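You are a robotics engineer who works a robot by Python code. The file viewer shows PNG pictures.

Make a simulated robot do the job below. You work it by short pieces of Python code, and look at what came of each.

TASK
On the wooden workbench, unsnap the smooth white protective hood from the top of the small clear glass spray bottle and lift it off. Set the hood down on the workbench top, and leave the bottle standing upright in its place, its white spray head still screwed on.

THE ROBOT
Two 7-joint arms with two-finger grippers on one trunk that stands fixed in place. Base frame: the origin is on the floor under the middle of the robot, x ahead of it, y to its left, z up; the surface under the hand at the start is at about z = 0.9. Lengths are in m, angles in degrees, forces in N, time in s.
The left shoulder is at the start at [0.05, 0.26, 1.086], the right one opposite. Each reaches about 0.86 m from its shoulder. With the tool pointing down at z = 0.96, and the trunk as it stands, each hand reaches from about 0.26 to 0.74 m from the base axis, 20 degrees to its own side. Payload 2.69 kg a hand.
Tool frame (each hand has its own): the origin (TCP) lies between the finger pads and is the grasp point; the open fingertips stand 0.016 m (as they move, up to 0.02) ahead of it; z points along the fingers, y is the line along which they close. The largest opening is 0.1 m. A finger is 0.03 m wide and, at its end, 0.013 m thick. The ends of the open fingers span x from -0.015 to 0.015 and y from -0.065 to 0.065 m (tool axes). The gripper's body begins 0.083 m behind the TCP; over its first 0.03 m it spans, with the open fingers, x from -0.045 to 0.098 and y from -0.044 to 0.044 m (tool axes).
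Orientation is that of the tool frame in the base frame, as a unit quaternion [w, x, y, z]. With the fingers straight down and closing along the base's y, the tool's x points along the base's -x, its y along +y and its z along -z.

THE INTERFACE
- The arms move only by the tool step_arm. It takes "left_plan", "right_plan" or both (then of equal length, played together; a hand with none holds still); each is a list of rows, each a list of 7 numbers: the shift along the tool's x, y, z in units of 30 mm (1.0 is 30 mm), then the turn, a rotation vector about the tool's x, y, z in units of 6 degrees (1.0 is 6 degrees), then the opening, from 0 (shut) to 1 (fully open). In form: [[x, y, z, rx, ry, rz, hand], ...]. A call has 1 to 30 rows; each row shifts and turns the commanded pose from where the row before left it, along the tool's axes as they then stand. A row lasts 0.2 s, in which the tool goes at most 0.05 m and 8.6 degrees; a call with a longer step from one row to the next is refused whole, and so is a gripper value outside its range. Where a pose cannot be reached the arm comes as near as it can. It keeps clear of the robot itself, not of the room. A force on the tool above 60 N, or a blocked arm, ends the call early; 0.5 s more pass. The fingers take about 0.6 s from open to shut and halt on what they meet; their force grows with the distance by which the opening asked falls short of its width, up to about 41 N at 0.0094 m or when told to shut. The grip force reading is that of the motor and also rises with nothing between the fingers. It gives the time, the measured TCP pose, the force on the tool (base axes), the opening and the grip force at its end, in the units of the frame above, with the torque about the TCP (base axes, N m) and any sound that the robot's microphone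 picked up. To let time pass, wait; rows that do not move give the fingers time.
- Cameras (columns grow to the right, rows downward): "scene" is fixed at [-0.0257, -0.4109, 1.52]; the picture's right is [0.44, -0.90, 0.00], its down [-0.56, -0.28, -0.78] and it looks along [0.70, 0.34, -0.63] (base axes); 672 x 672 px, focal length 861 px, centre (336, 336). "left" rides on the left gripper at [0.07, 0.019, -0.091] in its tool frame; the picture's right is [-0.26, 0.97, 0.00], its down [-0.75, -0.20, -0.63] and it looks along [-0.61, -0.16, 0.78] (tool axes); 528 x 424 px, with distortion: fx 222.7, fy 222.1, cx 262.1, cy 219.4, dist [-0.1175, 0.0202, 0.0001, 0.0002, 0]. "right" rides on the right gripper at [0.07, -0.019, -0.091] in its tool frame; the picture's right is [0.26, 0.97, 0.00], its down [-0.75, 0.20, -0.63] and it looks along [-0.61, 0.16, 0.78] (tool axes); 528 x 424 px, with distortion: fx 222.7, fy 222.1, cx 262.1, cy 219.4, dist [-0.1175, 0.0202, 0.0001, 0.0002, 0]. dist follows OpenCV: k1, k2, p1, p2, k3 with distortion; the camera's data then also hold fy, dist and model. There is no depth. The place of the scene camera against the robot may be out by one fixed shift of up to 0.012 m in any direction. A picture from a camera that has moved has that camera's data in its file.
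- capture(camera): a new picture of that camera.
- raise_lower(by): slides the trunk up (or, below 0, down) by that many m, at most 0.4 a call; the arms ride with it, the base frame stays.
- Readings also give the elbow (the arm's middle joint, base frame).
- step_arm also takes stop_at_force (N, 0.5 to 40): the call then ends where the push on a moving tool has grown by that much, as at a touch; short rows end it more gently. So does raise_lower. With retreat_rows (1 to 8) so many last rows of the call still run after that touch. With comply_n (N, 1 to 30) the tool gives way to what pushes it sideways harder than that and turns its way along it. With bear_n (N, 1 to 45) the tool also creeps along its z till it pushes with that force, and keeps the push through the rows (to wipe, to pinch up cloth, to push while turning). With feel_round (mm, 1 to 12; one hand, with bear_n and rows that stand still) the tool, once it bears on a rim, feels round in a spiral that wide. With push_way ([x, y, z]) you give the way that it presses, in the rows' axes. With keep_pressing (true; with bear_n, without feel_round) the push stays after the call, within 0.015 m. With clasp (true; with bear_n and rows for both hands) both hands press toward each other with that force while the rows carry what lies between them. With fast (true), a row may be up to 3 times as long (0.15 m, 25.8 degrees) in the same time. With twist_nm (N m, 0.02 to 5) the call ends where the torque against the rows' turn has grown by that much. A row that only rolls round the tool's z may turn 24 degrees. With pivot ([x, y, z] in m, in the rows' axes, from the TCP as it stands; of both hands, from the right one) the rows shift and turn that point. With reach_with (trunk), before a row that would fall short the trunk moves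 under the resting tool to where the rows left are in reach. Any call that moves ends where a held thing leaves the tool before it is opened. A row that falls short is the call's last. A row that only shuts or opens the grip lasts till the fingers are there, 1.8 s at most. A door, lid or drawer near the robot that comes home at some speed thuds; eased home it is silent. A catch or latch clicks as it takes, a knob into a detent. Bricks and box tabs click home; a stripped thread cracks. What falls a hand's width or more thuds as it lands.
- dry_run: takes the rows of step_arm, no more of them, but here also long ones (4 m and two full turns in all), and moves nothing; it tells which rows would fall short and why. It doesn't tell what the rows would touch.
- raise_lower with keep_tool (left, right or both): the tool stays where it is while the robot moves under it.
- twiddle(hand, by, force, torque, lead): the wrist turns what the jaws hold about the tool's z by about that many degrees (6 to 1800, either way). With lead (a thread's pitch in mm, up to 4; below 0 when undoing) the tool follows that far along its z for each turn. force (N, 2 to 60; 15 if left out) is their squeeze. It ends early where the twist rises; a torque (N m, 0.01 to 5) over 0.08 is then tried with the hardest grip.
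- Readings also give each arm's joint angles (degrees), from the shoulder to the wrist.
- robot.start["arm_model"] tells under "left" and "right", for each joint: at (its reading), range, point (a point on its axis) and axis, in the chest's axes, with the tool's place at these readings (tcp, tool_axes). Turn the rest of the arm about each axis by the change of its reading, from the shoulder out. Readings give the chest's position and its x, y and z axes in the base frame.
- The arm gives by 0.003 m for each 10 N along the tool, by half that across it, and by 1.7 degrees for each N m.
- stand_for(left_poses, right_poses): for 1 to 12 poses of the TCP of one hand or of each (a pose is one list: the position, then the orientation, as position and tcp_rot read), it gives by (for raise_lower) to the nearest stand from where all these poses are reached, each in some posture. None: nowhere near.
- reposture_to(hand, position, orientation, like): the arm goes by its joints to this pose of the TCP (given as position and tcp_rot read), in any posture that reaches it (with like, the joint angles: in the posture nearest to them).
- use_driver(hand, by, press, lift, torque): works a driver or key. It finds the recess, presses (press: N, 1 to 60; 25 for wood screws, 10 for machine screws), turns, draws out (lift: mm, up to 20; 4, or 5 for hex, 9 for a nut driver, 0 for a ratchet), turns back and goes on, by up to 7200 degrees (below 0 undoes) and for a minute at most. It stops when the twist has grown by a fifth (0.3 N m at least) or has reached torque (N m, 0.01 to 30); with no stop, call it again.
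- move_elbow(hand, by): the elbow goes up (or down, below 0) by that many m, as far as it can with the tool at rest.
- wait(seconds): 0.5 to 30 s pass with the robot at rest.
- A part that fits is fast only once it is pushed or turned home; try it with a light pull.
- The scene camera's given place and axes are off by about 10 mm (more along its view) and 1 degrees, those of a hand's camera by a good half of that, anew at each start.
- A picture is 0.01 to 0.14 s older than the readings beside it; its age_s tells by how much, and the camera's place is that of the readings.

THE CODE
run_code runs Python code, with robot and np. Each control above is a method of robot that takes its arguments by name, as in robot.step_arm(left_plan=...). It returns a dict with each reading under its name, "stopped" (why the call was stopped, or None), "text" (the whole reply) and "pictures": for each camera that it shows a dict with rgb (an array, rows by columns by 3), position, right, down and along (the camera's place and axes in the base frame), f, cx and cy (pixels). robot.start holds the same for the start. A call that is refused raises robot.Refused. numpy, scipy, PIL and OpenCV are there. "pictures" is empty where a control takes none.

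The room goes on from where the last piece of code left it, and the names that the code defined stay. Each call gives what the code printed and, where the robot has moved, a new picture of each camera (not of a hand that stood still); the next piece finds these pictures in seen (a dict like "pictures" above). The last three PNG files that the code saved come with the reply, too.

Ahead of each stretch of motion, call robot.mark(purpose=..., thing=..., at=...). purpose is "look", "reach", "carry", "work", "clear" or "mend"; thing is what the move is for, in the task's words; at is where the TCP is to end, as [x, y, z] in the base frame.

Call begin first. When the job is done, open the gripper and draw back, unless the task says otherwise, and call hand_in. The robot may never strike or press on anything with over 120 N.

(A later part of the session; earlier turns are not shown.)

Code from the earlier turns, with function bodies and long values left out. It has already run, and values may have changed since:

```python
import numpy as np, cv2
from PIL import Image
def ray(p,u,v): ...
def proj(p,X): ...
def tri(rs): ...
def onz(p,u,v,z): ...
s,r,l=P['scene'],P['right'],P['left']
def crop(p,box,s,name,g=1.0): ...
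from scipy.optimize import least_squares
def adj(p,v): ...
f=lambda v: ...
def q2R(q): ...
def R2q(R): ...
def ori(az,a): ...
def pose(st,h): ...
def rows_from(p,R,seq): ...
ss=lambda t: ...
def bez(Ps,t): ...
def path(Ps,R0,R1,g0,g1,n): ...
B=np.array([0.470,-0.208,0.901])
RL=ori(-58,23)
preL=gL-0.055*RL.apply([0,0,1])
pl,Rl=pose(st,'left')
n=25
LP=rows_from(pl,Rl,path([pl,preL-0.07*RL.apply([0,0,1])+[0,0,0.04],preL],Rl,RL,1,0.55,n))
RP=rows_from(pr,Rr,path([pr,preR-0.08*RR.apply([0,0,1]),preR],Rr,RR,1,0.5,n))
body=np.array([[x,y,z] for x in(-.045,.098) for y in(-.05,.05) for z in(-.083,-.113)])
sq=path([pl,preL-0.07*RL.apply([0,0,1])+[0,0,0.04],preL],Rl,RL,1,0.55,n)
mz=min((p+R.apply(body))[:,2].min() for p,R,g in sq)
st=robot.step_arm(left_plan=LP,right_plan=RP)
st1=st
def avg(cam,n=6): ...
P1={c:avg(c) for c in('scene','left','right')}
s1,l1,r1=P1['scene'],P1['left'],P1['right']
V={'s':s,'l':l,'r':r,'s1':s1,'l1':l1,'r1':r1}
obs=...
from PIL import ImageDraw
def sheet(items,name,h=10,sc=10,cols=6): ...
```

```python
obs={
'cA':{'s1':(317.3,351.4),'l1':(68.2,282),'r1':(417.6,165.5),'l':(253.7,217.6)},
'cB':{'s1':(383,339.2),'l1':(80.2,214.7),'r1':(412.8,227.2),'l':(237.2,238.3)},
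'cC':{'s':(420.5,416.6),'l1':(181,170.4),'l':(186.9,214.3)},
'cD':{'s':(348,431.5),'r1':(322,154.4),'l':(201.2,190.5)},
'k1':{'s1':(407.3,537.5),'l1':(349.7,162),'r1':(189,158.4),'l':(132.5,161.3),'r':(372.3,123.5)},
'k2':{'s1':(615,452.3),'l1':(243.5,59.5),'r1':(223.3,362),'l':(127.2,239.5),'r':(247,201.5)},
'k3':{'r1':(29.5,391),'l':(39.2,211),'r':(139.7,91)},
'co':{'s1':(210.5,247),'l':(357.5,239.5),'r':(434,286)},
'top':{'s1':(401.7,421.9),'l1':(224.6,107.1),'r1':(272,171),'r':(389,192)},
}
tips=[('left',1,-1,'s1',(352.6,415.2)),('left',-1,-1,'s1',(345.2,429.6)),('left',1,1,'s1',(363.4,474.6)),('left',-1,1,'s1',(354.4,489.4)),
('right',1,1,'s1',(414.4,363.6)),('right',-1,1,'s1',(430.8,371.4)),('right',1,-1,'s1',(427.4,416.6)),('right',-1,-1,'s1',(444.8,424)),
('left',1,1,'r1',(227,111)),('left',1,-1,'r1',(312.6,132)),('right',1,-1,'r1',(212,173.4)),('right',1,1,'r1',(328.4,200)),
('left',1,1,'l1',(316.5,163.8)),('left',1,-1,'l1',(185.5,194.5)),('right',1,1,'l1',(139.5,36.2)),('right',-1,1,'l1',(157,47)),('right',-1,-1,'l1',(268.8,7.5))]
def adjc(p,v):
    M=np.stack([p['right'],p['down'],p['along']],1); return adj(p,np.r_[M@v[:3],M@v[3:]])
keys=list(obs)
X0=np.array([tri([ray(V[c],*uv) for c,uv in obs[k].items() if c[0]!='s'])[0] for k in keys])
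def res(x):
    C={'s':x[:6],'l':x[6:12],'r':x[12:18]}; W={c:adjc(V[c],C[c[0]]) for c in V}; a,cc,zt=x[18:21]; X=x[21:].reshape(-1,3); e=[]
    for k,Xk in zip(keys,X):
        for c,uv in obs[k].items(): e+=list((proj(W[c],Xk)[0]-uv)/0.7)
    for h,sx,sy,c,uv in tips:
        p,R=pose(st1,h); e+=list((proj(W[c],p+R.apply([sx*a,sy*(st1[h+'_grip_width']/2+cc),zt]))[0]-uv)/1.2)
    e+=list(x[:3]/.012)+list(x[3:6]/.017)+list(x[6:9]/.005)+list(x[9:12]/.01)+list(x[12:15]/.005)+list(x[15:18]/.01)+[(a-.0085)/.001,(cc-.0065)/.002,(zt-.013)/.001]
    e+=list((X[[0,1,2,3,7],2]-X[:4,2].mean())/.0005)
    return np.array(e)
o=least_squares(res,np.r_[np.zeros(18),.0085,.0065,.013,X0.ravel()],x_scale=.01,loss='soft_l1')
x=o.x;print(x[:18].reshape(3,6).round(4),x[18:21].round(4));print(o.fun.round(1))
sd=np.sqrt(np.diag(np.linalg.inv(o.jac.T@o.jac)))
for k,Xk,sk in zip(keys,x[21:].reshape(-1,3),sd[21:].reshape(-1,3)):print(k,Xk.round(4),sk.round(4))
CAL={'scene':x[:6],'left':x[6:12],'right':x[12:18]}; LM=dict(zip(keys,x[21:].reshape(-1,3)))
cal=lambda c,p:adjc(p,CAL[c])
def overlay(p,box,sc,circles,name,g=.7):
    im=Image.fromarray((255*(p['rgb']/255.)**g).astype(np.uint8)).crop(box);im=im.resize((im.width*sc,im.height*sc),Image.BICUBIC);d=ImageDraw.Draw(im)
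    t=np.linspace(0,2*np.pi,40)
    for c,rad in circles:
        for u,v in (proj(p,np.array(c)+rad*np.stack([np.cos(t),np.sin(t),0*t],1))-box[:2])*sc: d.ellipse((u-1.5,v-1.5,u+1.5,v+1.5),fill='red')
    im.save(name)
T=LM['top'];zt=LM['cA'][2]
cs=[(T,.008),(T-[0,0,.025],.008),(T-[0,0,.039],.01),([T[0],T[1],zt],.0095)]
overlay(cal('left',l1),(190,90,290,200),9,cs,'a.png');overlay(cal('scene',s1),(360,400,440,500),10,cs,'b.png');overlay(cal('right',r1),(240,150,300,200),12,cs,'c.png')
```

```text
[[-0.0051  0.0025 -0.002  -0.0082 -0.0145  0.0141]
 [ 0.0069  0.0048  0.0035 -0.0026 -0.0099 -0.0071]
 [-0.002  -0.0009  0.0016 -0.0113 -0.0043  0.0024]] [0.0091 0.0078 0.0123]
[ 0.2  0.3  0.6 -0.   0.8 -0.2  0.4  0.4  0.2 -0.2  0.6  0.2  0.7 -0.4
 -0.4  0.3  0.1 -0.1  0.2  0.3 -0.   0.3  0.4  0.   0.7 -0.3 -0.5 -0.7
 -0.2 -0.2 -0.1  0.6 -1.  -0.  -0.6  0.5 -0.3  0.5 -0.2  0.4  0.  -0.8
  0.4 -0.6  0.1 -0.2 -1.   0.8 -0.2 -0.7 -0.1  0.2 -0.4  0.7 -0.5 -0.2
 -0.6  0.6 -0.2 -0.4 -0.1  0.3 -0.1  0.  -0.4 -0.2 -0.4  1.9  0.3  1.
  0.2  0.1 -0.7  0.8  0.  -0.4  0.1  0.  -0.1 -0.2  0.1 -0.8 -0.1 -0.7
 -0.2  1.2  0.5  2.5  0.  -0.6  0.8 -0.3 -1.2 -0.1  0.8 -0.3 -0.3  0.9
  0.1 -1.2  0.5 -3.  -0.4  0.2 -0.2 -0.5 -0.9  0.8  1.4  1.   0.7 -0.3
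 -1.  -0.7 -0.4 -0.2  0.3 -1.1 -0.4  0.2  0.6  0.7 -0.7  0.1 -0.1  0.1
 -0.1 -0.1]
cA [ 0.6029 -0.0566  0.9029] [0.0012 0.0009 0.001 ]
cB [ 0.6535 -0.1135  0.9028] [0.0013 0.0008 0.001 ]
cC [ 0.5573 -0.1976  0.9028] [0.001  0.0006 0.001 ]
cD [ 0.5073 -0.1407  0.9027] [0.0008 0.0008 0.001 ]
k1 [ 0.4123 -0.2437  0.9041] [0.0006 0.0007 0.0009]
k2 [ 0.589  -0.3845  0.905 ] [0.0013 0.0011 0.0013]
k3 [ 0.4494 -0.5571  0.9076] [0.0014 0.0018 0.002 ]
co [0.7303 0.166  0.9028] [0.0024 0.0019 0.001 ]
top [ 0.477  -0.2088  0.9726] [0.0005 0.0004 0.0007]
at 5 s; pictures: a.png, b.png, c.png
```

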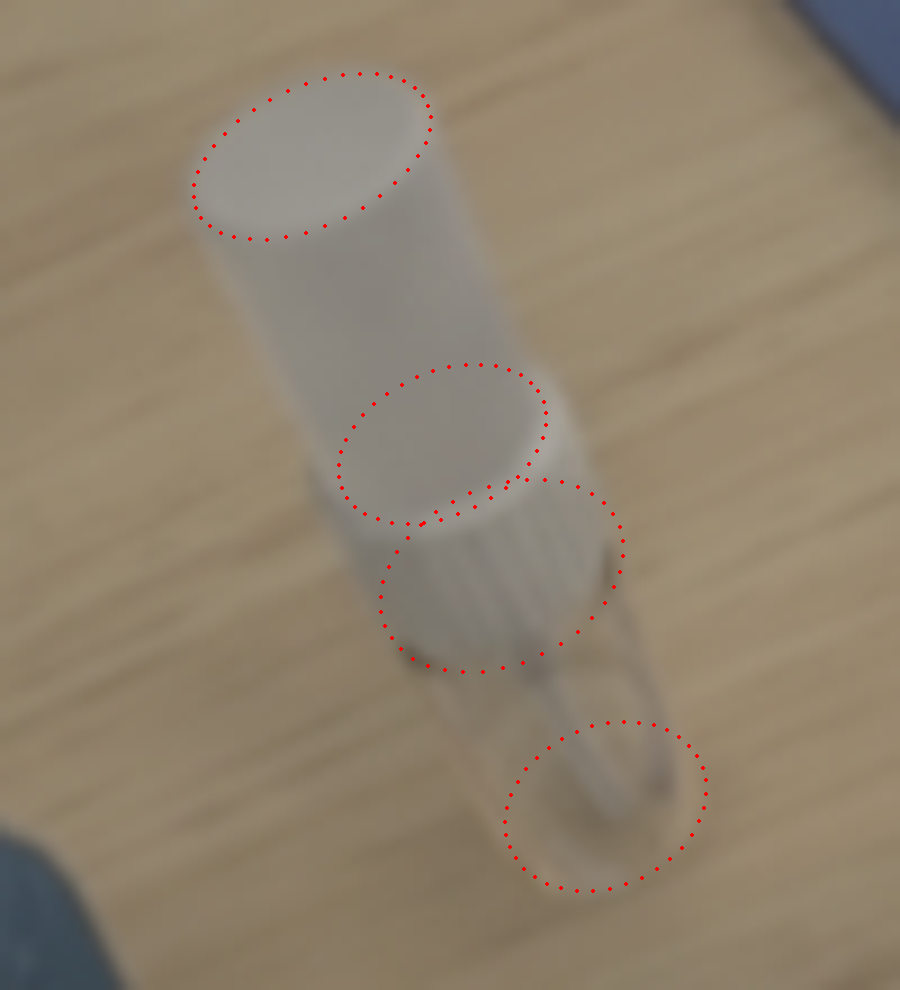

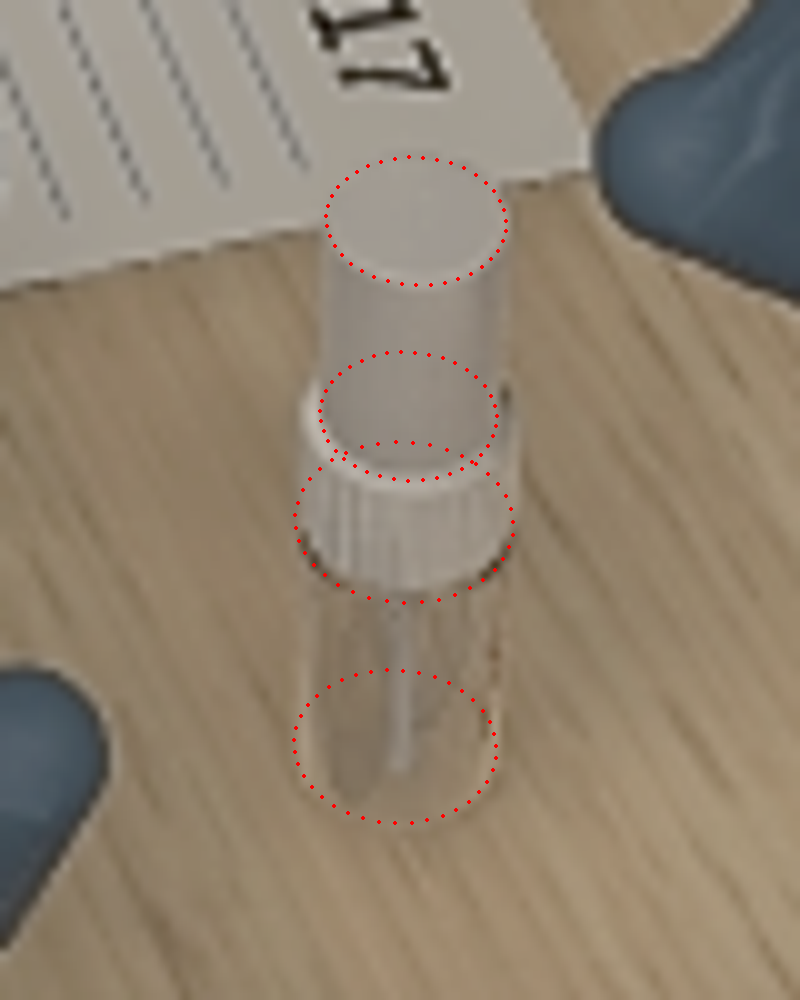

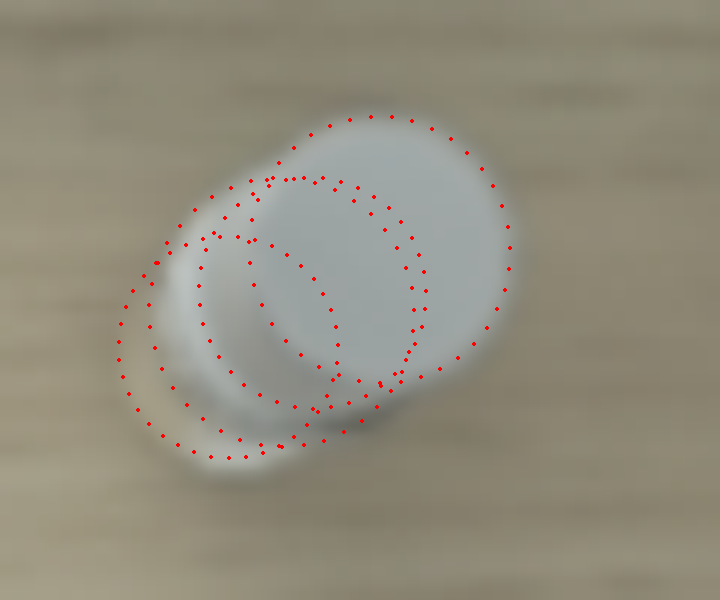

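```python
ZT=0.9025;B=np.array([0.4772,-0.2088,ZT])
gL=B+[0,0,0.025]-0.001*RL.apply([0,0,1])
pl,Rl=pose(st,'left')
LP=rows_from(pl,Rl,path([pl,gL-0.03*RL.apply([0,0,1]),gL],Rl,RL,.55,.36,8))
robot.mark(purpose='reach',thing='small clear glass spray bottle',at=[float(v) for v in gL])
st=robot.step_arm(left_plan=LP);print(st['text'],gL)
P2={c:avg(c,4) for c in('scene','left','right')}
overlay(cal('left',P2['left']),(150,100,350,280),5,cs,'a.png');overlay(cal('right',P2['right']),(200,110,330,230),7,cs,'b.png')
```

```text
clock: 7.3
left_position: [0.4769, -0.2073, 0.9262]
left_tcp_rot: [0.268, 0.727, -0.404, 0.486]
left_ft_force: [-0.3, 0.6, -0.1]
left_ft_torque: [-0.03, 0.03, 0.02]
left_grip_width: 0.0359
left_grasp_force: 0.0
left_joint angles: [74.1, 5.7, -88.0, 98.2, -156.5, 41.6, 56.8]
left_elbow: [0.3647, 0.2722, 0.9974]
right_position: [0.489, -0.2362, 1.0201]
right_tcp_rot: [-0.263, 0.464, 0.833, 0.147]
right_ft_force: [-0.4, -0.2, -0.6]
right_ft_torque: [-0.01, 0.01, 0.0]
right_grip_width: 0.0499
right_grasp_force: 0.2
right_joint angles: [113.5, 47.4, -108.8, 82.0, -39.2, 90.7, -89.2]
right_elbow: [0.2703, -0.4873, 1.1753]
left joints allow a turn about the tool's z of: [260.0, -110.0]
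trunk travel left (down, up): [-0.144, 0.178]
chest position: [-0.0004, 0.001, 1.0869]
chest axes: [[1.0, 0.0, 0.0], [0.0, 1.0, 0.0001], [0.0, -0.0001, 1.0]] [ 0.47671221 -0.20801937  0.92789073]
at 7 s; pictures: scene, left, a.png, b.png
```

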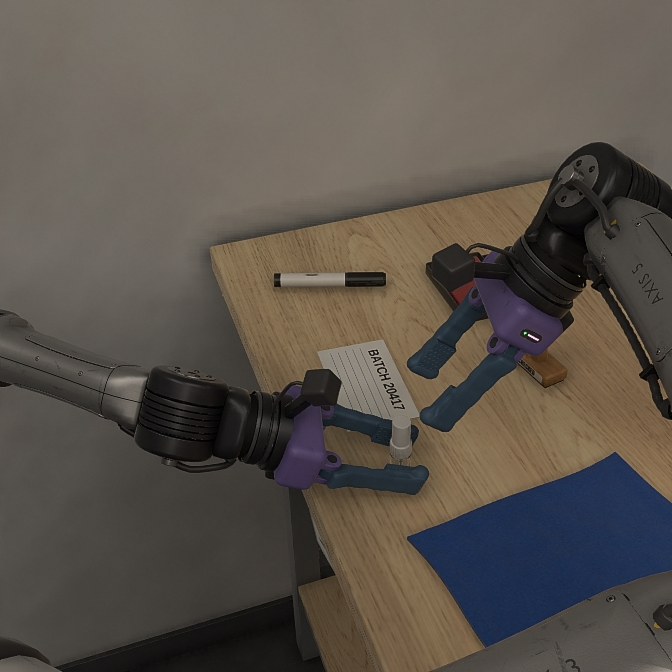

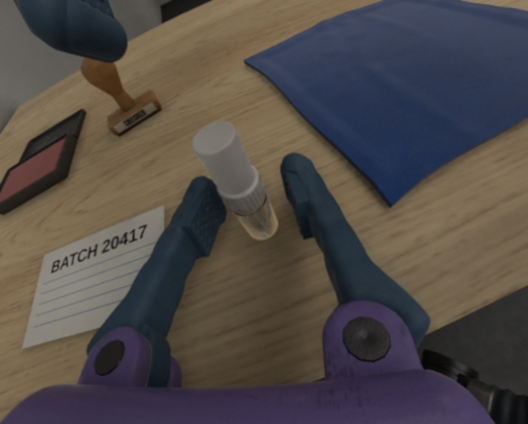

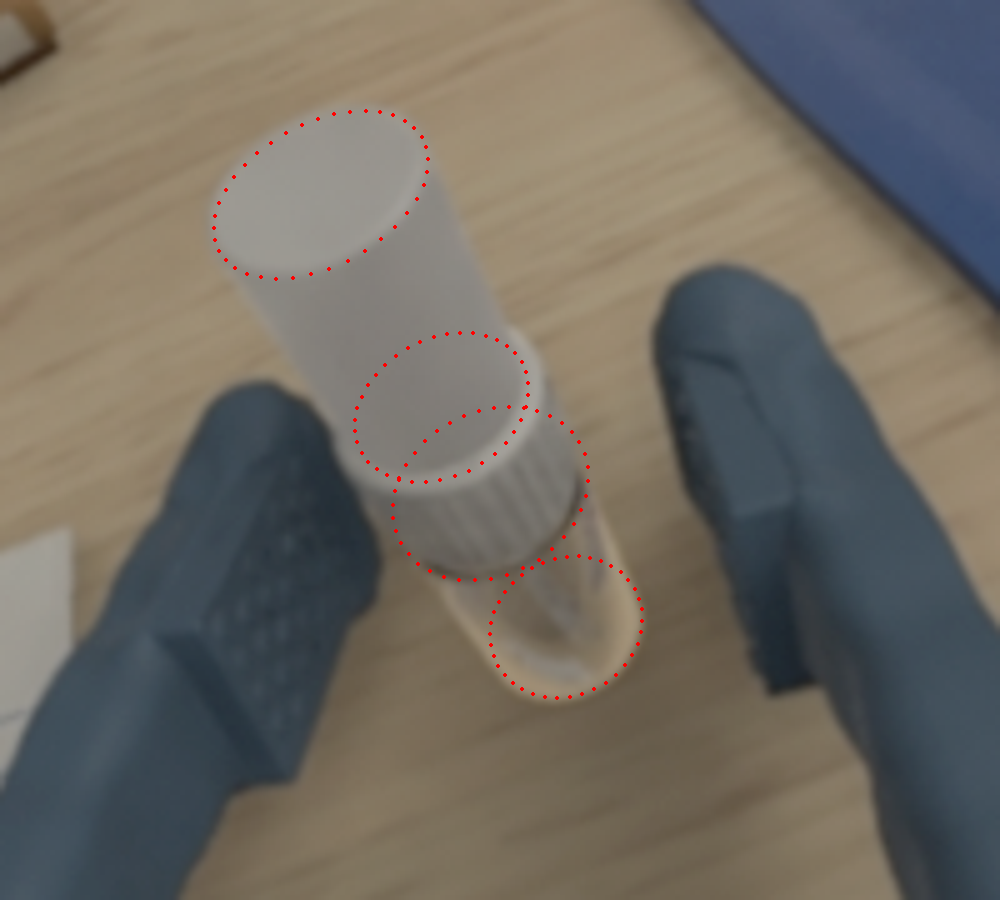

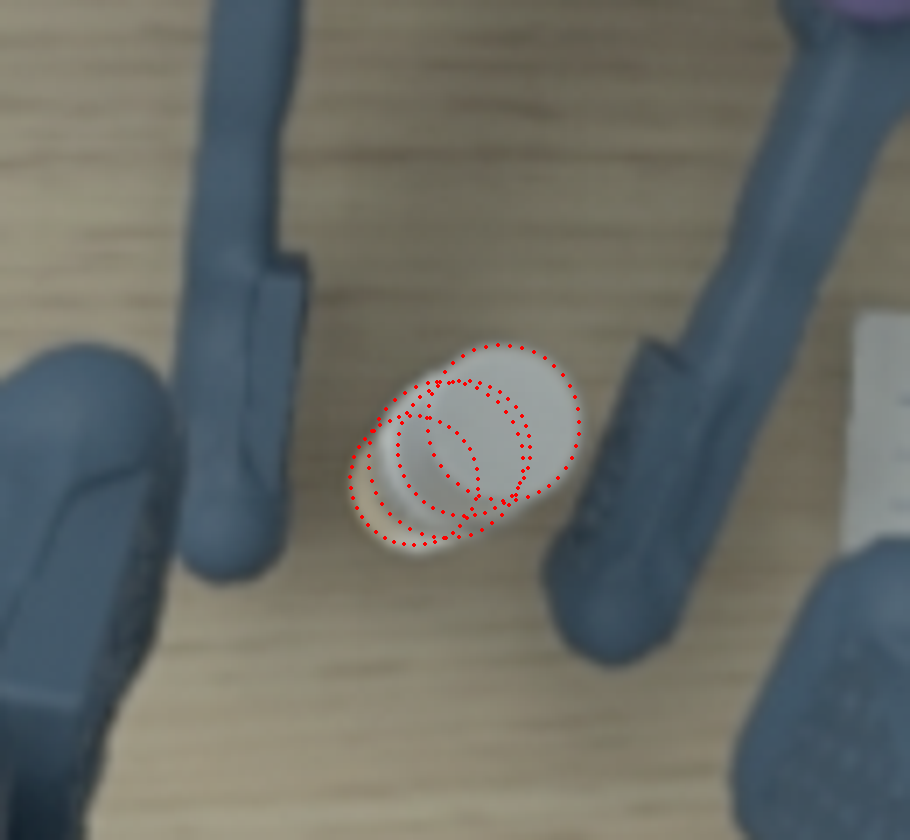

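```python
robot.mark(purpose='reach',thing='small clear glass spray bottle',at=[float(v) for v in st['left_position']])
st=robot.step_arm(left_plan=[[0]*6+[g] for g in(.24,.125)]);print(st['text'])
P2={c:avg(c,4) for c in('scene','left','right')}
overlay(cal('left',P2['left']),(150,100,350,280),5,cs,'a.png');overlay(cal('right',P2['right']),(200,110,330,230),7,cs,'b.png')
```

```text
clock: 8.5
left_position: [0.4769, -0.2073, 0.9262]
left_tcp_rot: [0.271, 0.728, -0.403, 0.484]
left_ft_force: [0.6, -0.5, -0.2]
left_mean force: [0.15, -0.36, 0.1]
left_ft_torque: [-0.02, -0.01, 0.0]
left_grip_width: 0.0106
left_grasp_force: 0.0
left_joint angles: [74.0, 5.8, -87.8, 98.1, -156.2, 41.4, 56.9]
left_elbow: [0.3647, 0.2722, 0.9974]
right_position: [0.489, -0.2361, 1.0201]
right_tcp_rot: [-0.263, 0.464, 0.833, 0.147]
right_ft_force: [-0.8, 0.0, -0.4]
right_mean force: [-0.06, -0.06, 0.02]
right_ft_torque: [0.01, 0.01, 0.03]
right_grip_width: 0.0499
right_grasp_force: 0.0
right_joint angles: [113.5, 47.4, -108.8, 82.0, -39.2, 90.7, -89.2]
right_elbow: [0.2703, -0.4873, 1.1753]
left joints allow a turn about the tool's z of: [260.0, -110.0]
trunk travel left (down, up): [-0.144, 0.178]
chest position: [-0.0004, 0.001, 1.0869]
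chest axes: [[1.0, 0.0, 0.0], [0.0, 1.0, 0.0], [0.0, 0.0, 1.0]]
at 9 s; pictures: scene, left, a.png, b.png
```

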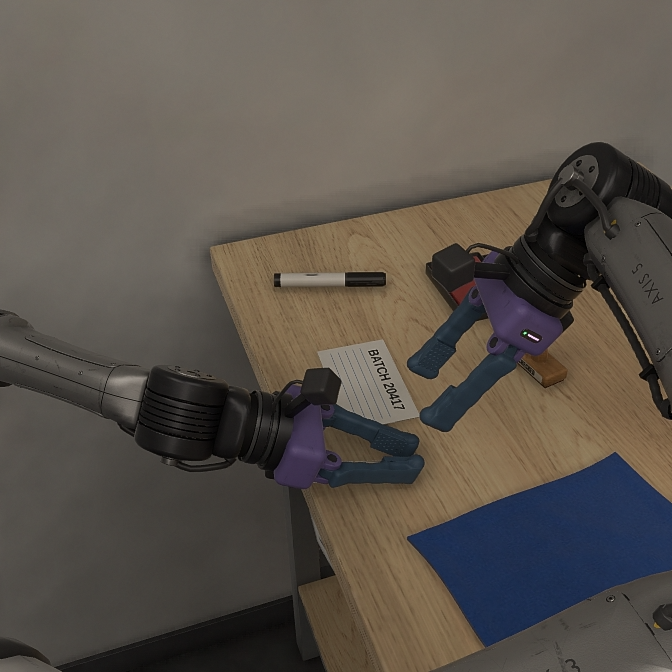

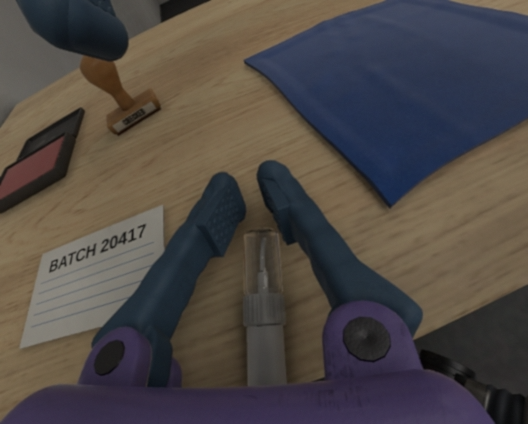

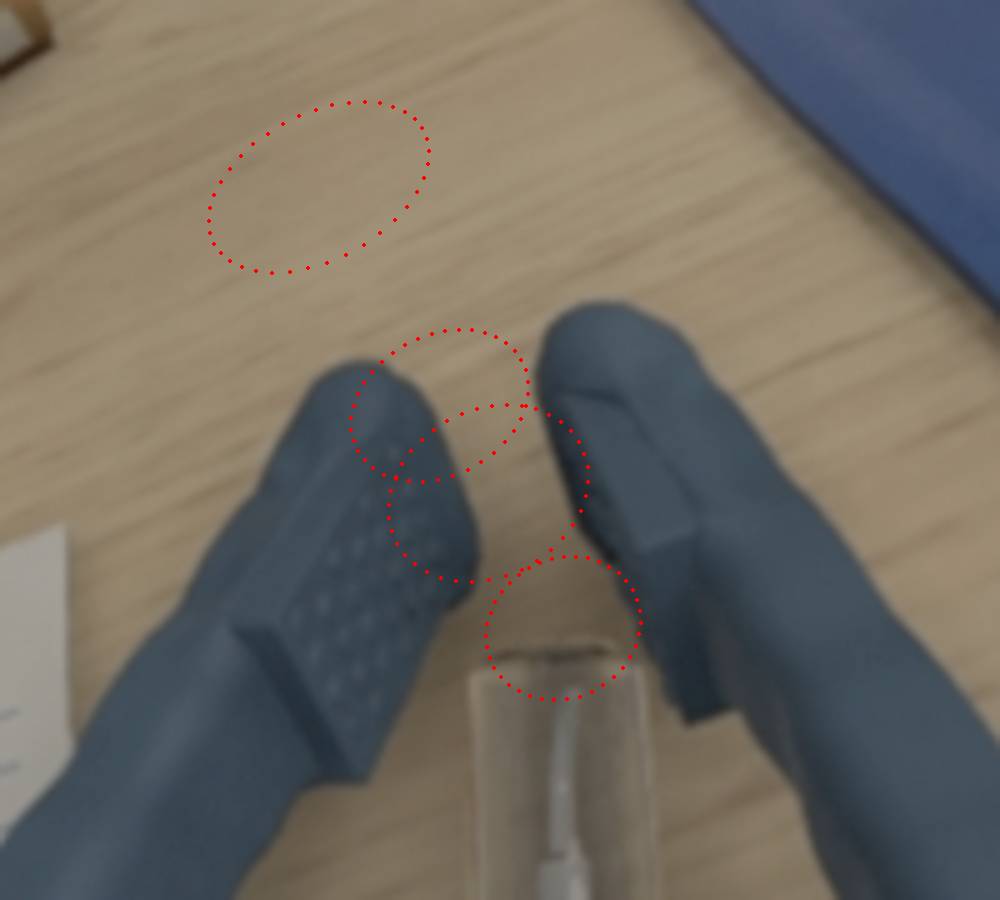

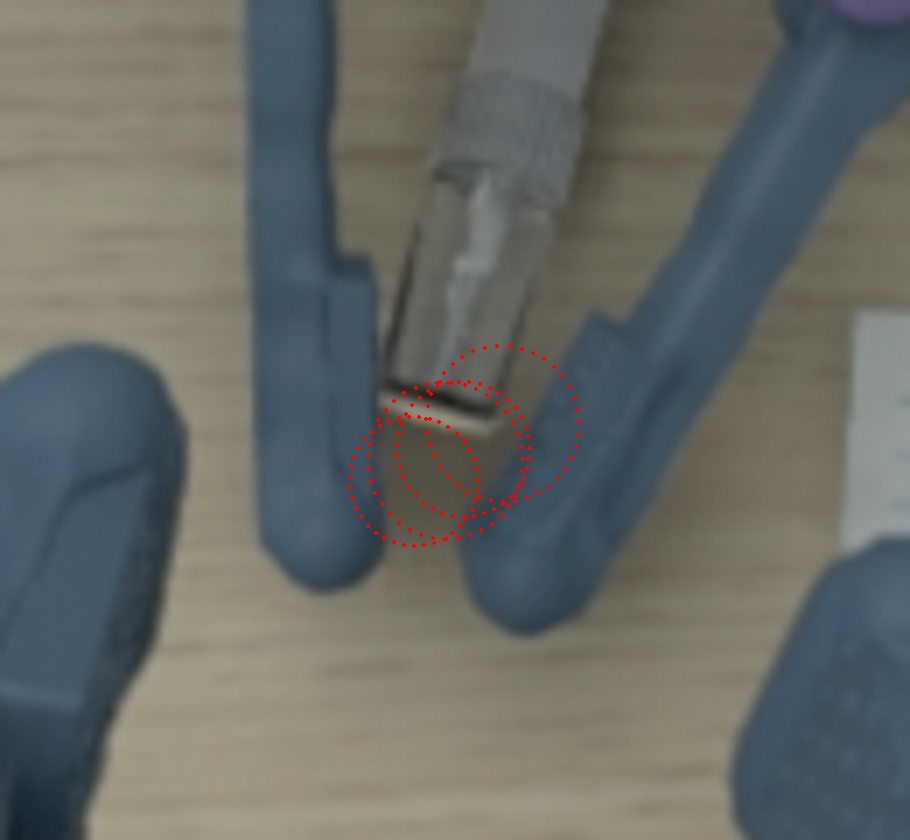

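```python
st2=st
P3={c:avg(c,6) for c in('scene','left','right')}
print(np.abs(P3['left']['rgb'].astype(int)-P2['left']['rgb'])[220:390,230:300].mean())
crop(P3['right'],(200,50,360,220),6,'a.png',.55)
crop(P3['scene'],(300,390,450,510),7,'b.png',.55)
crop(P3['left'],(170,140,370,400),4,'c.png',.55)
pl,Rl=pose(st,'left')
cl,cr=cal('left',P3['left']),cal('right',P3['right'])
for nm,a,b in[('+y pad rear top',(150+640/5,100+548/5),(200+372/7,110+264/7)),('-y pad rear top',(150+272/5,100+628/5),(200+597/7,110+316/7))]:
    X,e=tri([ray(cl,*a),ray(cr,*b)]);print(nm,Rl.inv().apply(X-pl).round(4),e)
```

```text
1.7075070028011206
+y pad rear top [ 0.0138  0.0162 -0.0245] [0.0001, 0.0001]
-y pad rear top [ 0.0142 -0.0122 -0.0254] [0.0009, 0.0009]
at 9 s; pictures: a.png, b.png, c.png
```

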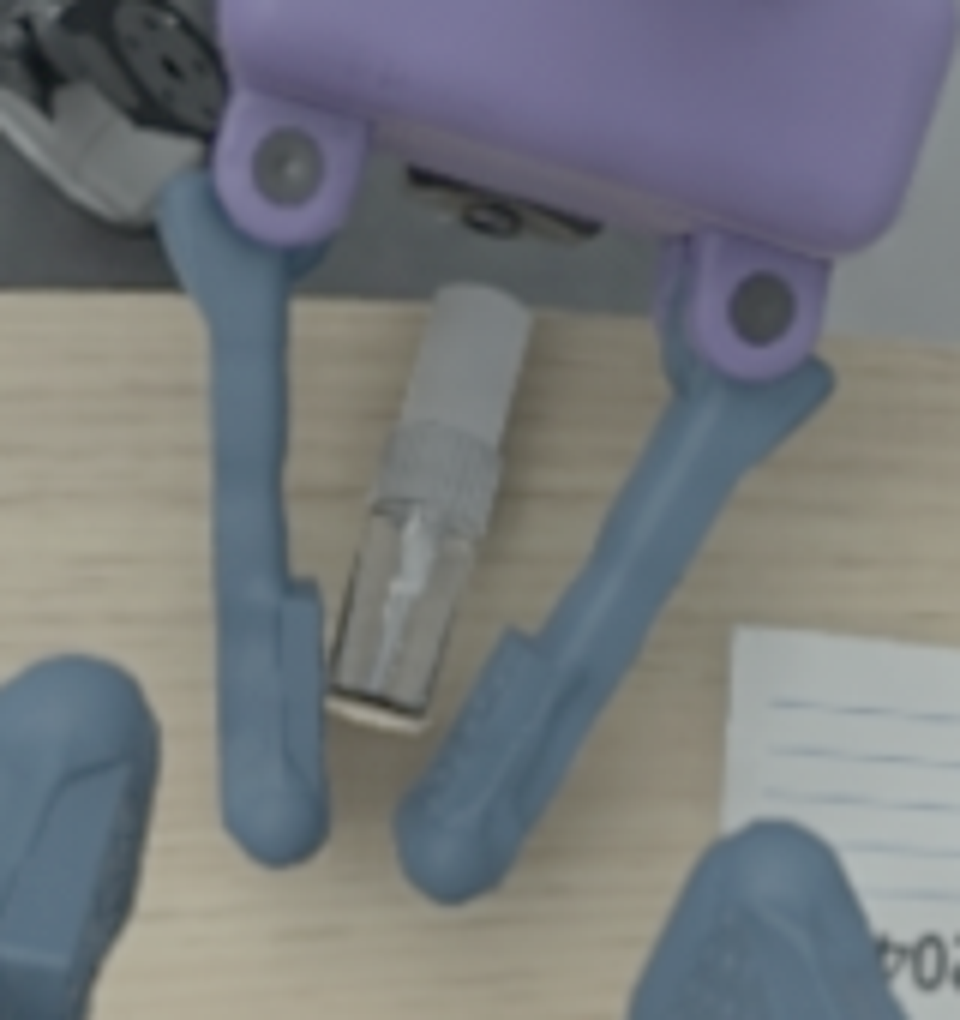

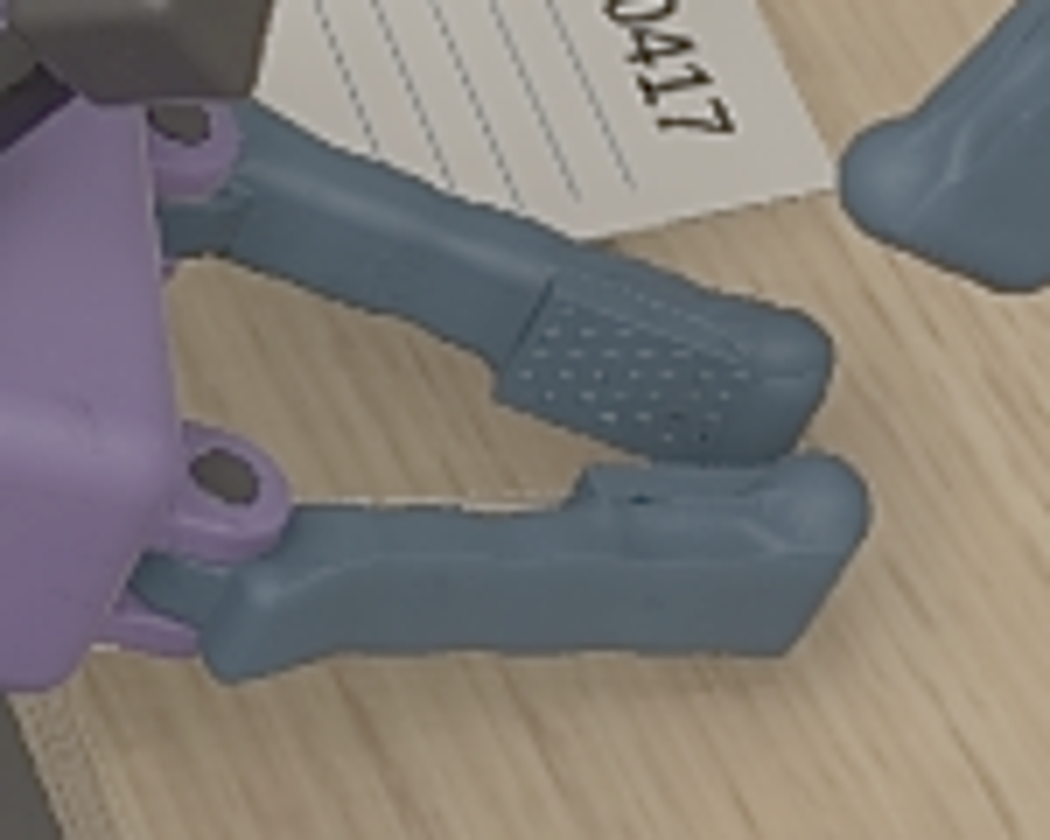

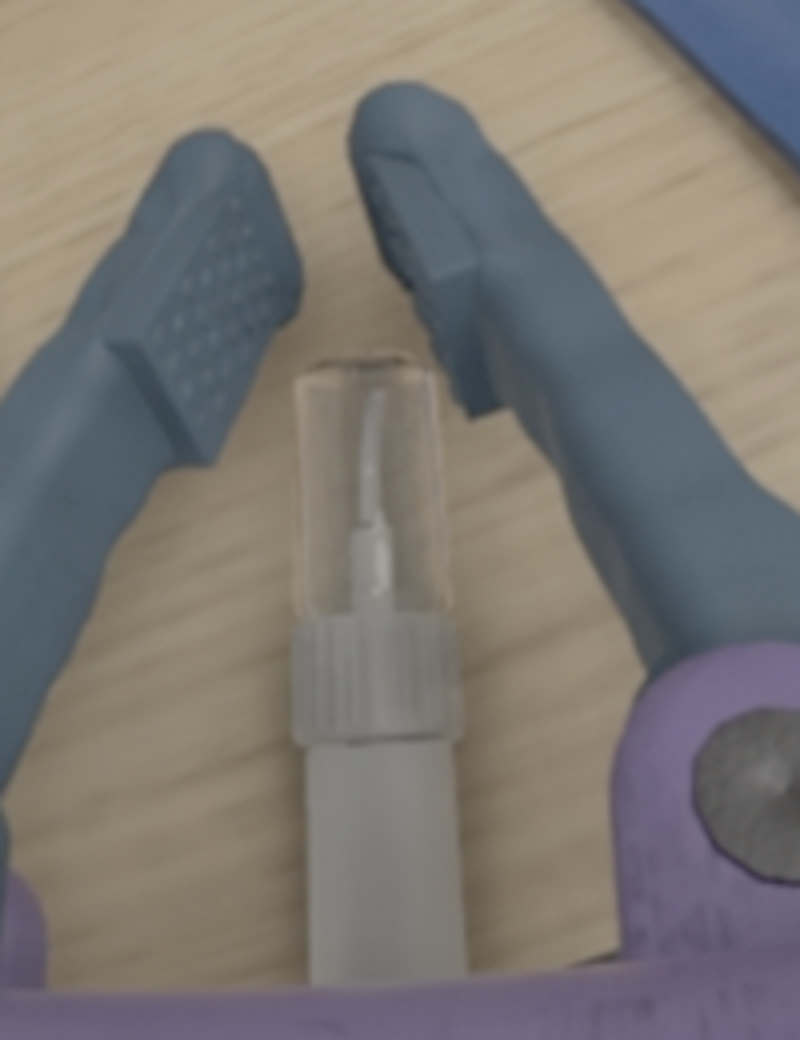

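```python
fr=lambda a:(200+a[0]/6,50+a[1]/6); fl=lambda a:(170+a[0]/4,140+a[1]/4)
for nm,a,b in[('base',(367,366),(380,714)),('col bot',(375,619),(427,521)),('col top',(378,740),(447,440))]:
    print(nm,tri([ray(cl,*fl(a)),ray(cr,*fr(b))]),onz(cl,*fl(a),ZT+.0097),onz(cr,*fr(b),ZT+.0097))
b0=onz(cr,*fr((380,714)),ZT+.0097);b1=onz(cr,*fr((484,303)),ZT+.0097);ax=(b1-b0)/np.linalg.norm(b1-b0);azb=np.degrees(np.arctan2(ax[1],ax[0]));print(b0,b1,np.linalg.norm(b1-b0),azb)
for nm,a,b in [('glass',(296,490),(446,487)),('collar',(294,680),(459,677)),('hood',(308,860),(459,857))]:
    print(nm,np.linalg.norm(onz(cl,*fl(a),ZT+.0097)-onz(cl,*fl(b),ZT+.0097)))
print('edge',onz(cr,5,105,ZT),onz(cr,520,127,ZT))
pr,Rr=pose(st,'right')
RLw=ori(-72,58); pLw=np.array([0.49,0.035,1.07])
LP=rows_from(pl,Rl,path([pl,pl+[0,0,0.08],pl+[0,0.08,0.11],pLw],Rl,RLw,.125,.40,14))
print(robot.dry_run(left_plan=LP)['text'])
for tilt in(110,115,120,125):
    Rp=ori(azb,tilt); c=b0+0.024*ax; c[2]=ZT+.012; g=c-.0125*Rp.apply([0,0,1])
    RP=rows_from(pr,Rr,path([pr,g+[0,0,.1],g],Rr,Rp,.5,.36,16))
    print(tilt,robot.dry_run(left_plan=LP+[[0]*6+[.4]]*16,right_plan=[[0]*6+[.5]]*14+RP)['text'])
```

```text
base (array([ 0.4721, -0.2013,  0.913 ]), [0.0011, 0.0011]) [ 0.4715 -0.2021  0.9122] [ 0.4729 -0.2004  0.9122]
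col bot (array([ 0.4559, -0.1723,  0.9123]), [0.0006, 0.0006]) [ 0.4555 -0.1727  0.9122] [ 0.4563 -0.1719  0.9122]
col top (array([ 0.4491, -0.1605,  0.9134]), [0.0004, 0.0004]) [ 0.4491 -0.1606  0.9122] [ 0.4493 -0.1597  0.9122]
[ 0.4729 -0.2004  0.9122] [ 0.4374 -0.1384  0.9122] 0.0714440340406391 119.7946172041661
glass 0.019697715603592163
collar 0.019766891510806645
hood 0.01691981087364752
edge [ 0.2409 -0.3314  0.9025] [0.6931 0.1242 0.9025]
every row is in reach
110 every row is in reach
115 every row is in reach
120 every row is in reach
125 every row is in reach
at 9 s; pictures: scene
```

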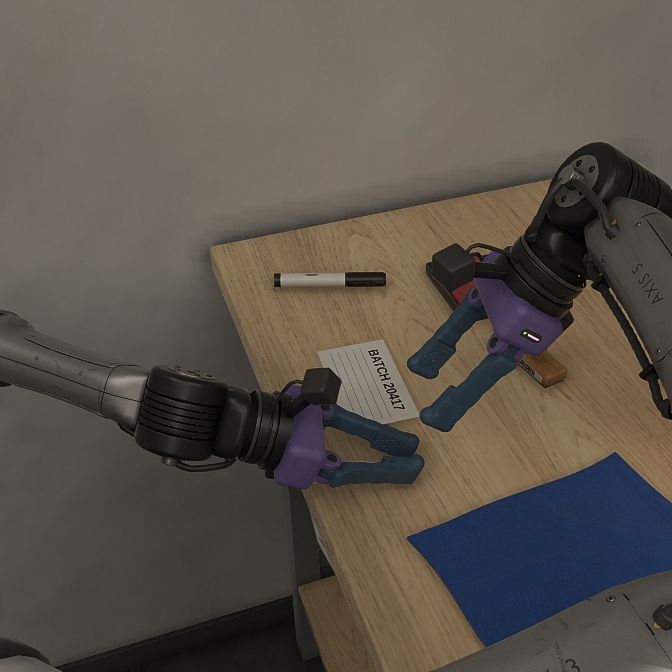

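```python
from scipy.spatial import cKDTree
def boxp(xs,ys,zs,d=.008): return np.array([[x,y,z] for x in np.arange(xs[0],xs[1]+d/2,d) for y in np.arange(ys[0],ys[1]+d/2,d) for z in np.arange(zs[0],zs[1]+d/2,d)])
HM=np.vstack([boxp((-.015,.015),(-.04,.04),(-.083,.02)),boxp((-.045,.098),(-.046,.046),(-.125,-.083)),boxp((-.055,.055),(-.06,.06),(-.26,-.125),.012)])
def gap(a,b): return cKDTree(a[0]+a[1].apply(HM)).query(b[0]+b[1].apply(HM))[0].min()
back=np.array([-.53,.848,0])
sq=path([pl,pl+[0,0,0.06]+back*.01,pl+[0,0,0.07]+back*.13,pLw],Rl,RLw,.125,.40,15)
print([round(gap(q,(pr,Rr)),3) for q in sq]); print([(round((q[0]-pl)@back,3),round((q[0]-pl)[2],3)) for q in sq[:6]])
assert min(gap(q,(pr,Rr)) for q in sq)>.02
robot.mark(purpose='mend',thing='tipped glass spray bottle: left hand makes room',at=[float(v) for v in pLw])
st=robot.step_arm(left_plan=rows_from(pl,Rl,sq));print(st['text'])
P4={c:avg(c,6) for c in('scene','right')}
crop(P4['right'],(230,80,330,190),9,'a.png',.8)
crop(P4['scene'],(320,420,420,500),10,'b.png',.7)
```

```text
[np.float64(0.056), np.float64(0.051), np.float64(0.045), np.float64(0.04), np.float64(0.038), np.float64(0.04), np.float64(0.048), np.float64(0.067), np.float64(0.091), np.float64(0.118), np.float64(0.138), np.float64(0.156), np.float64(0.17), np.float64(0.18), np.float64(0.184)]
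[(np.float64(0.0), np.float64(0.002)), (np.float64(0.002), np.float64(0.008)), (np.float64(0.007), np.float64(0.017)), (np.float64(0.015), np.float64(0.028)), (np.float64(0.027), np.float64(0.039)), (np.float64(0.044), np.float64(0.05))]
clock: 12.4
left_position: [0.4894, 0.033, 1.0725]
left_tcp_rot: [0.161, 0.779, -0.565, 0.221]
left_ft_force: [-0.2, 0.1, 1.3]
left_ft_torque: [0.02, 0.03, 0.01]
left_grip_width: 0.0385
left_grasp_force: 0.1
left_joint angles: [104.4, 32.0, -80.8, 98.6, -73.5, 72.8, -2.4]
left_elbow: [0.3276, 0.4187, 1.1619]
right_position: [0.489, -0.2361, 1.0202]
right_tcp_rot: [-0.263, 0.464, 0.833, 0.147]
right_ft_force: [-0.2, -0.1, -0.3]
right_ft_torque: [0.0, -0.02, -0.04]
right_grip_width: 0.0499
right_grasp_force: 0.0
right_joint angles: [113.5, 47.4, -108.8, 82.0, -39.3, 90.7, -89.2]
right_elbow: [0.2703, -0.4873, 1.1753]
left joints allow a turn about the tool's z of: [170.0, -220.0]
trunk travel left (down, up): [-0.144, 0.178]
chest position: [-0.0004, 0.001, 1.0872]
chest axes: [[1.0, 0.0, 0.0001], [0.0, 1.0, 0.0], [-0.0001, 0.0, 1.0]]
at 12 s; pictures: scene, left, a.png, b.png
```

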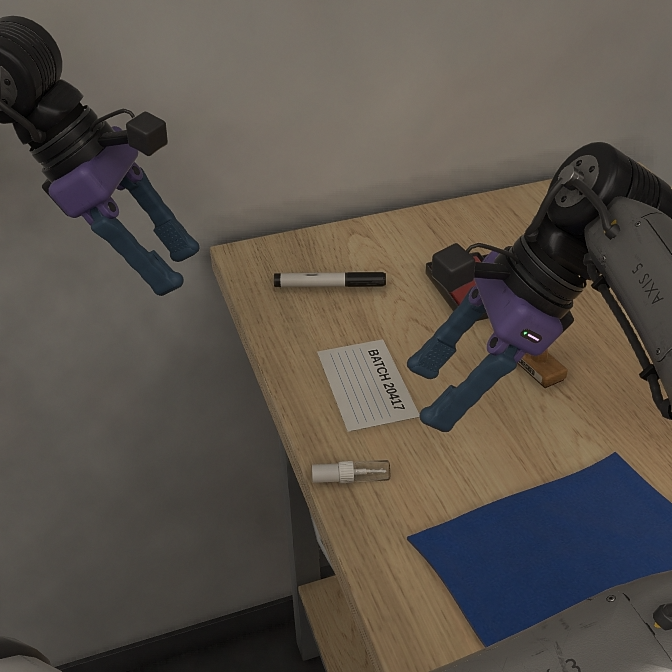

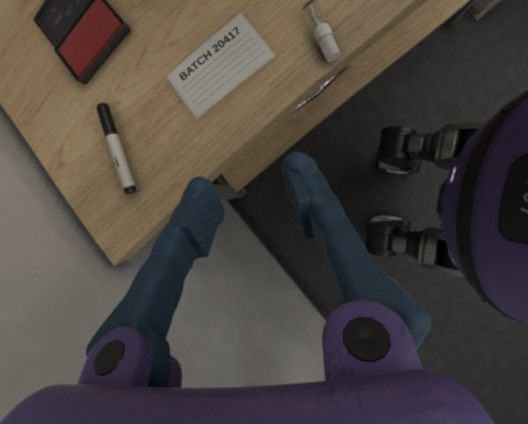

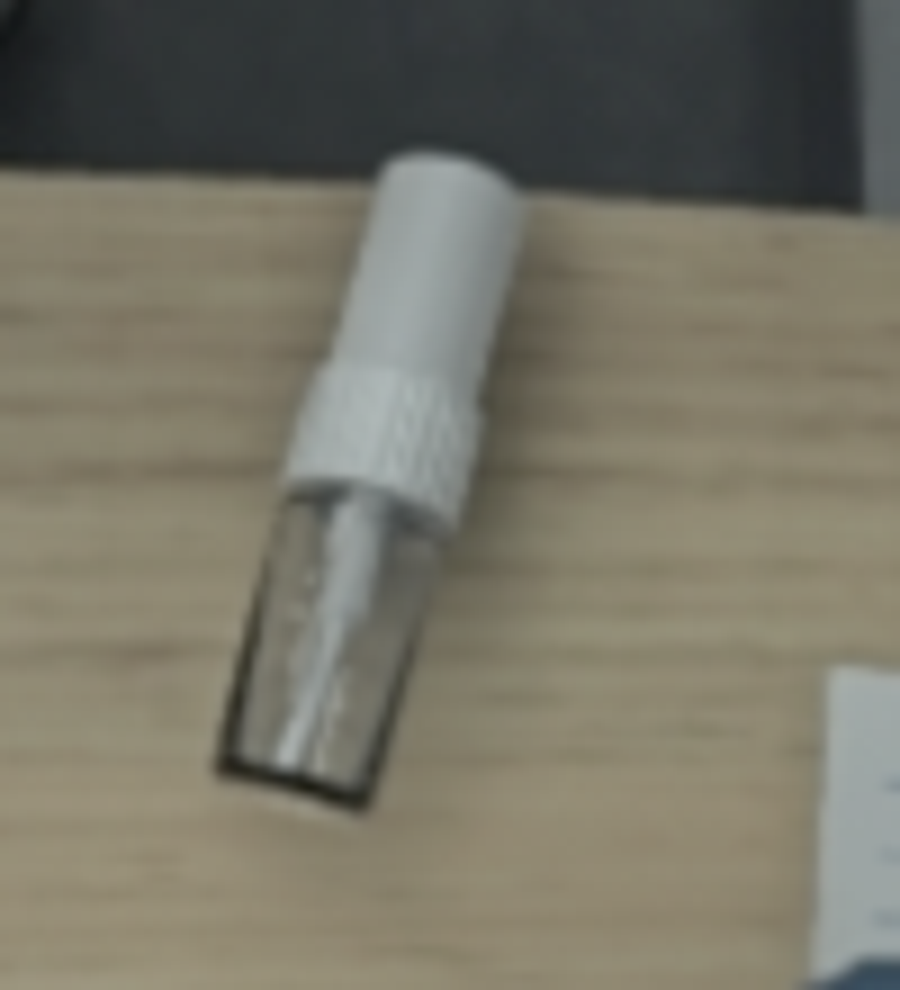

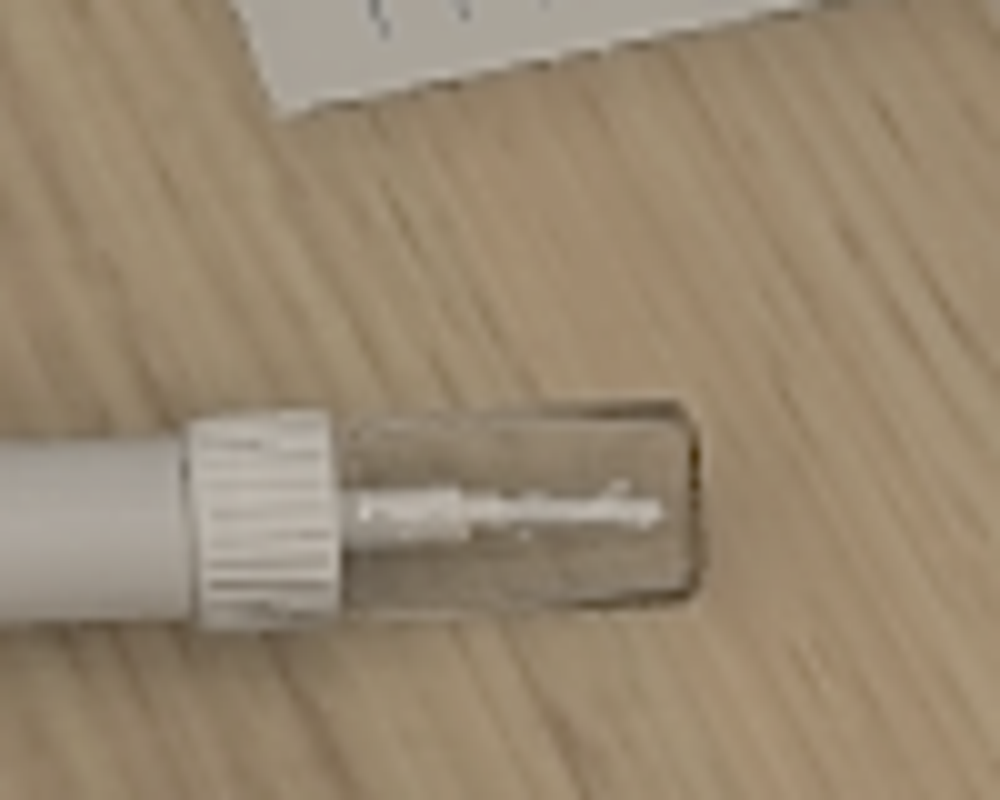

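```python
cs_,cr=cal('scene',P4['scene']),cal('right',P4['right'])
za=ZT+.0097
print(onz(cs_,390,470,za),onz(cs_,353.6,471.8,za),onz(cs_,312,473.5,za))
print(onz(cr,230+290/9,80+795/9,za),onz(cr,230+370/9,80+510/9,za),onz(cr,230+453/9,80+183/9,za))
b0=np.array([0.4725,-0.2008,za]); azb=119.6; ax=np.array([np.cos(np.radians(azb)),np.sin(np.radians(azb)),0])
Rp=ori(azb,115)
PINCH=np.array([0.0043,0,0.0122])
gP=b0+0.025*ax-Rp.apply(PINCH); preP=gP+[0,0,0.028]
pr,Rr=pose(st,'right')
sq=path([pr,preP+[0,0,0.05],preP],Rr,Rp,.5,.36,13)
print(min(gap(q,pose(st,'left')) for q in sq),gP)
robot.mark(purpose='mend',thing='tipped glass spray bottle: pick it up',at=[float(v) for v in gP])
st=robot.step_arm(right_plan=rows_from(pr,Rr,sq));print(st['text'],preP)
P5={c:avg(c,5) for c in('scene','right','left')}
def overlay3(p,box,sc,o_,a_,name,g=.7,rings=((0,.0093),(.033,.01),(.0465,.01),(.0705,.0082))):
    im=Image.fromarray((255*(p['rgb']/255.)**g).astype(np.uint8)).crop(box);im=im.resize((im.width*sc,im.height*sc),Image.BICUBIC);d=ImageDraw.Draw(im)
    t=np.linspace(0,2*np.pi,36)[:,None];e1=np.cross(a_,[.8,.5,.1]);e1/=np.linalg.norm(e1);e2=np.cross(a_,e1)
    for h,rad in rings:
        for u,v in (proj(p,o_+h*np.array(a_)+rad*(np.cos(t)*e1+np.sin(t)*e2))-box[:2])*sc: d.ellipse((u-1.3,v-1.3,u+1.3,v+1.3),fill='red')
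    im.save(name)
overlay3(cal('right',P5['right']),(190,50,360,230),5,b0,ax,'a.png')
```

```text
[ 0.4707 -0.2016  0.9122] [ 0.4541 -0.1718  0.9122] [ 0.4357 -0.1377  0.9122]
[ 0.4717 -0.2008  0.9122] [ 0.4562 -0.1718  0.9122] [ 0.4371 -0.1386  0.9122]
0.024384788846194456 [ 0.45952967 -0.17796809  0.92507421]
clock: 15.3
left_position: [0.4894, 0.0329, 1.072]
left_tcp_rot: [0.162, 0.779, -0.565, 0.221]
left_ft_force: [-0.5, -0.4, 0.2]
left_ft_torque: [-0.03, -0.03, 0.0]
left_grip_width: 0.0385
left_grasp_force: 0.0
left_joint angles: [104.4, 31.9, -80.9, 98.6, -73.5, 72.7, -2.3]
left_elbow: [0.3313, 0.4172, 1.1613]
right_position: [0.4589, -0.1786, 0.9524]
right_tcp_rot: [0.187, 0.489, 0.845, -0.109]
right_ft_force: [0.1, 0.3, -0.4]
right_ft_torque: [0.0, -0.04, -0.01]
right_grip_width: 0.0382
right_grasp_force: 0.1
right_joint angles: [127.9, 22.8, -124.5, 110.9, -79.6, 81.6, -43.8]
right_elbow: [0.3004, -0.3747, 1.2676]
right joints allow a turn about the tool's z of: [220.0, -130.0]
trunk travel left (down, up): [-0.144, 0.178]
chest position: [-0.0004, 0.0011, 1.087]
chest axes: [[1.0, 0.0, 0.0], [0.0, 1.0, -0.0001], [0.0, 0.0001, 1.0]] [ 0.45952967 -0.17796809  0.95307421]
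at 15 s; pictures: scene, right, a.png
```

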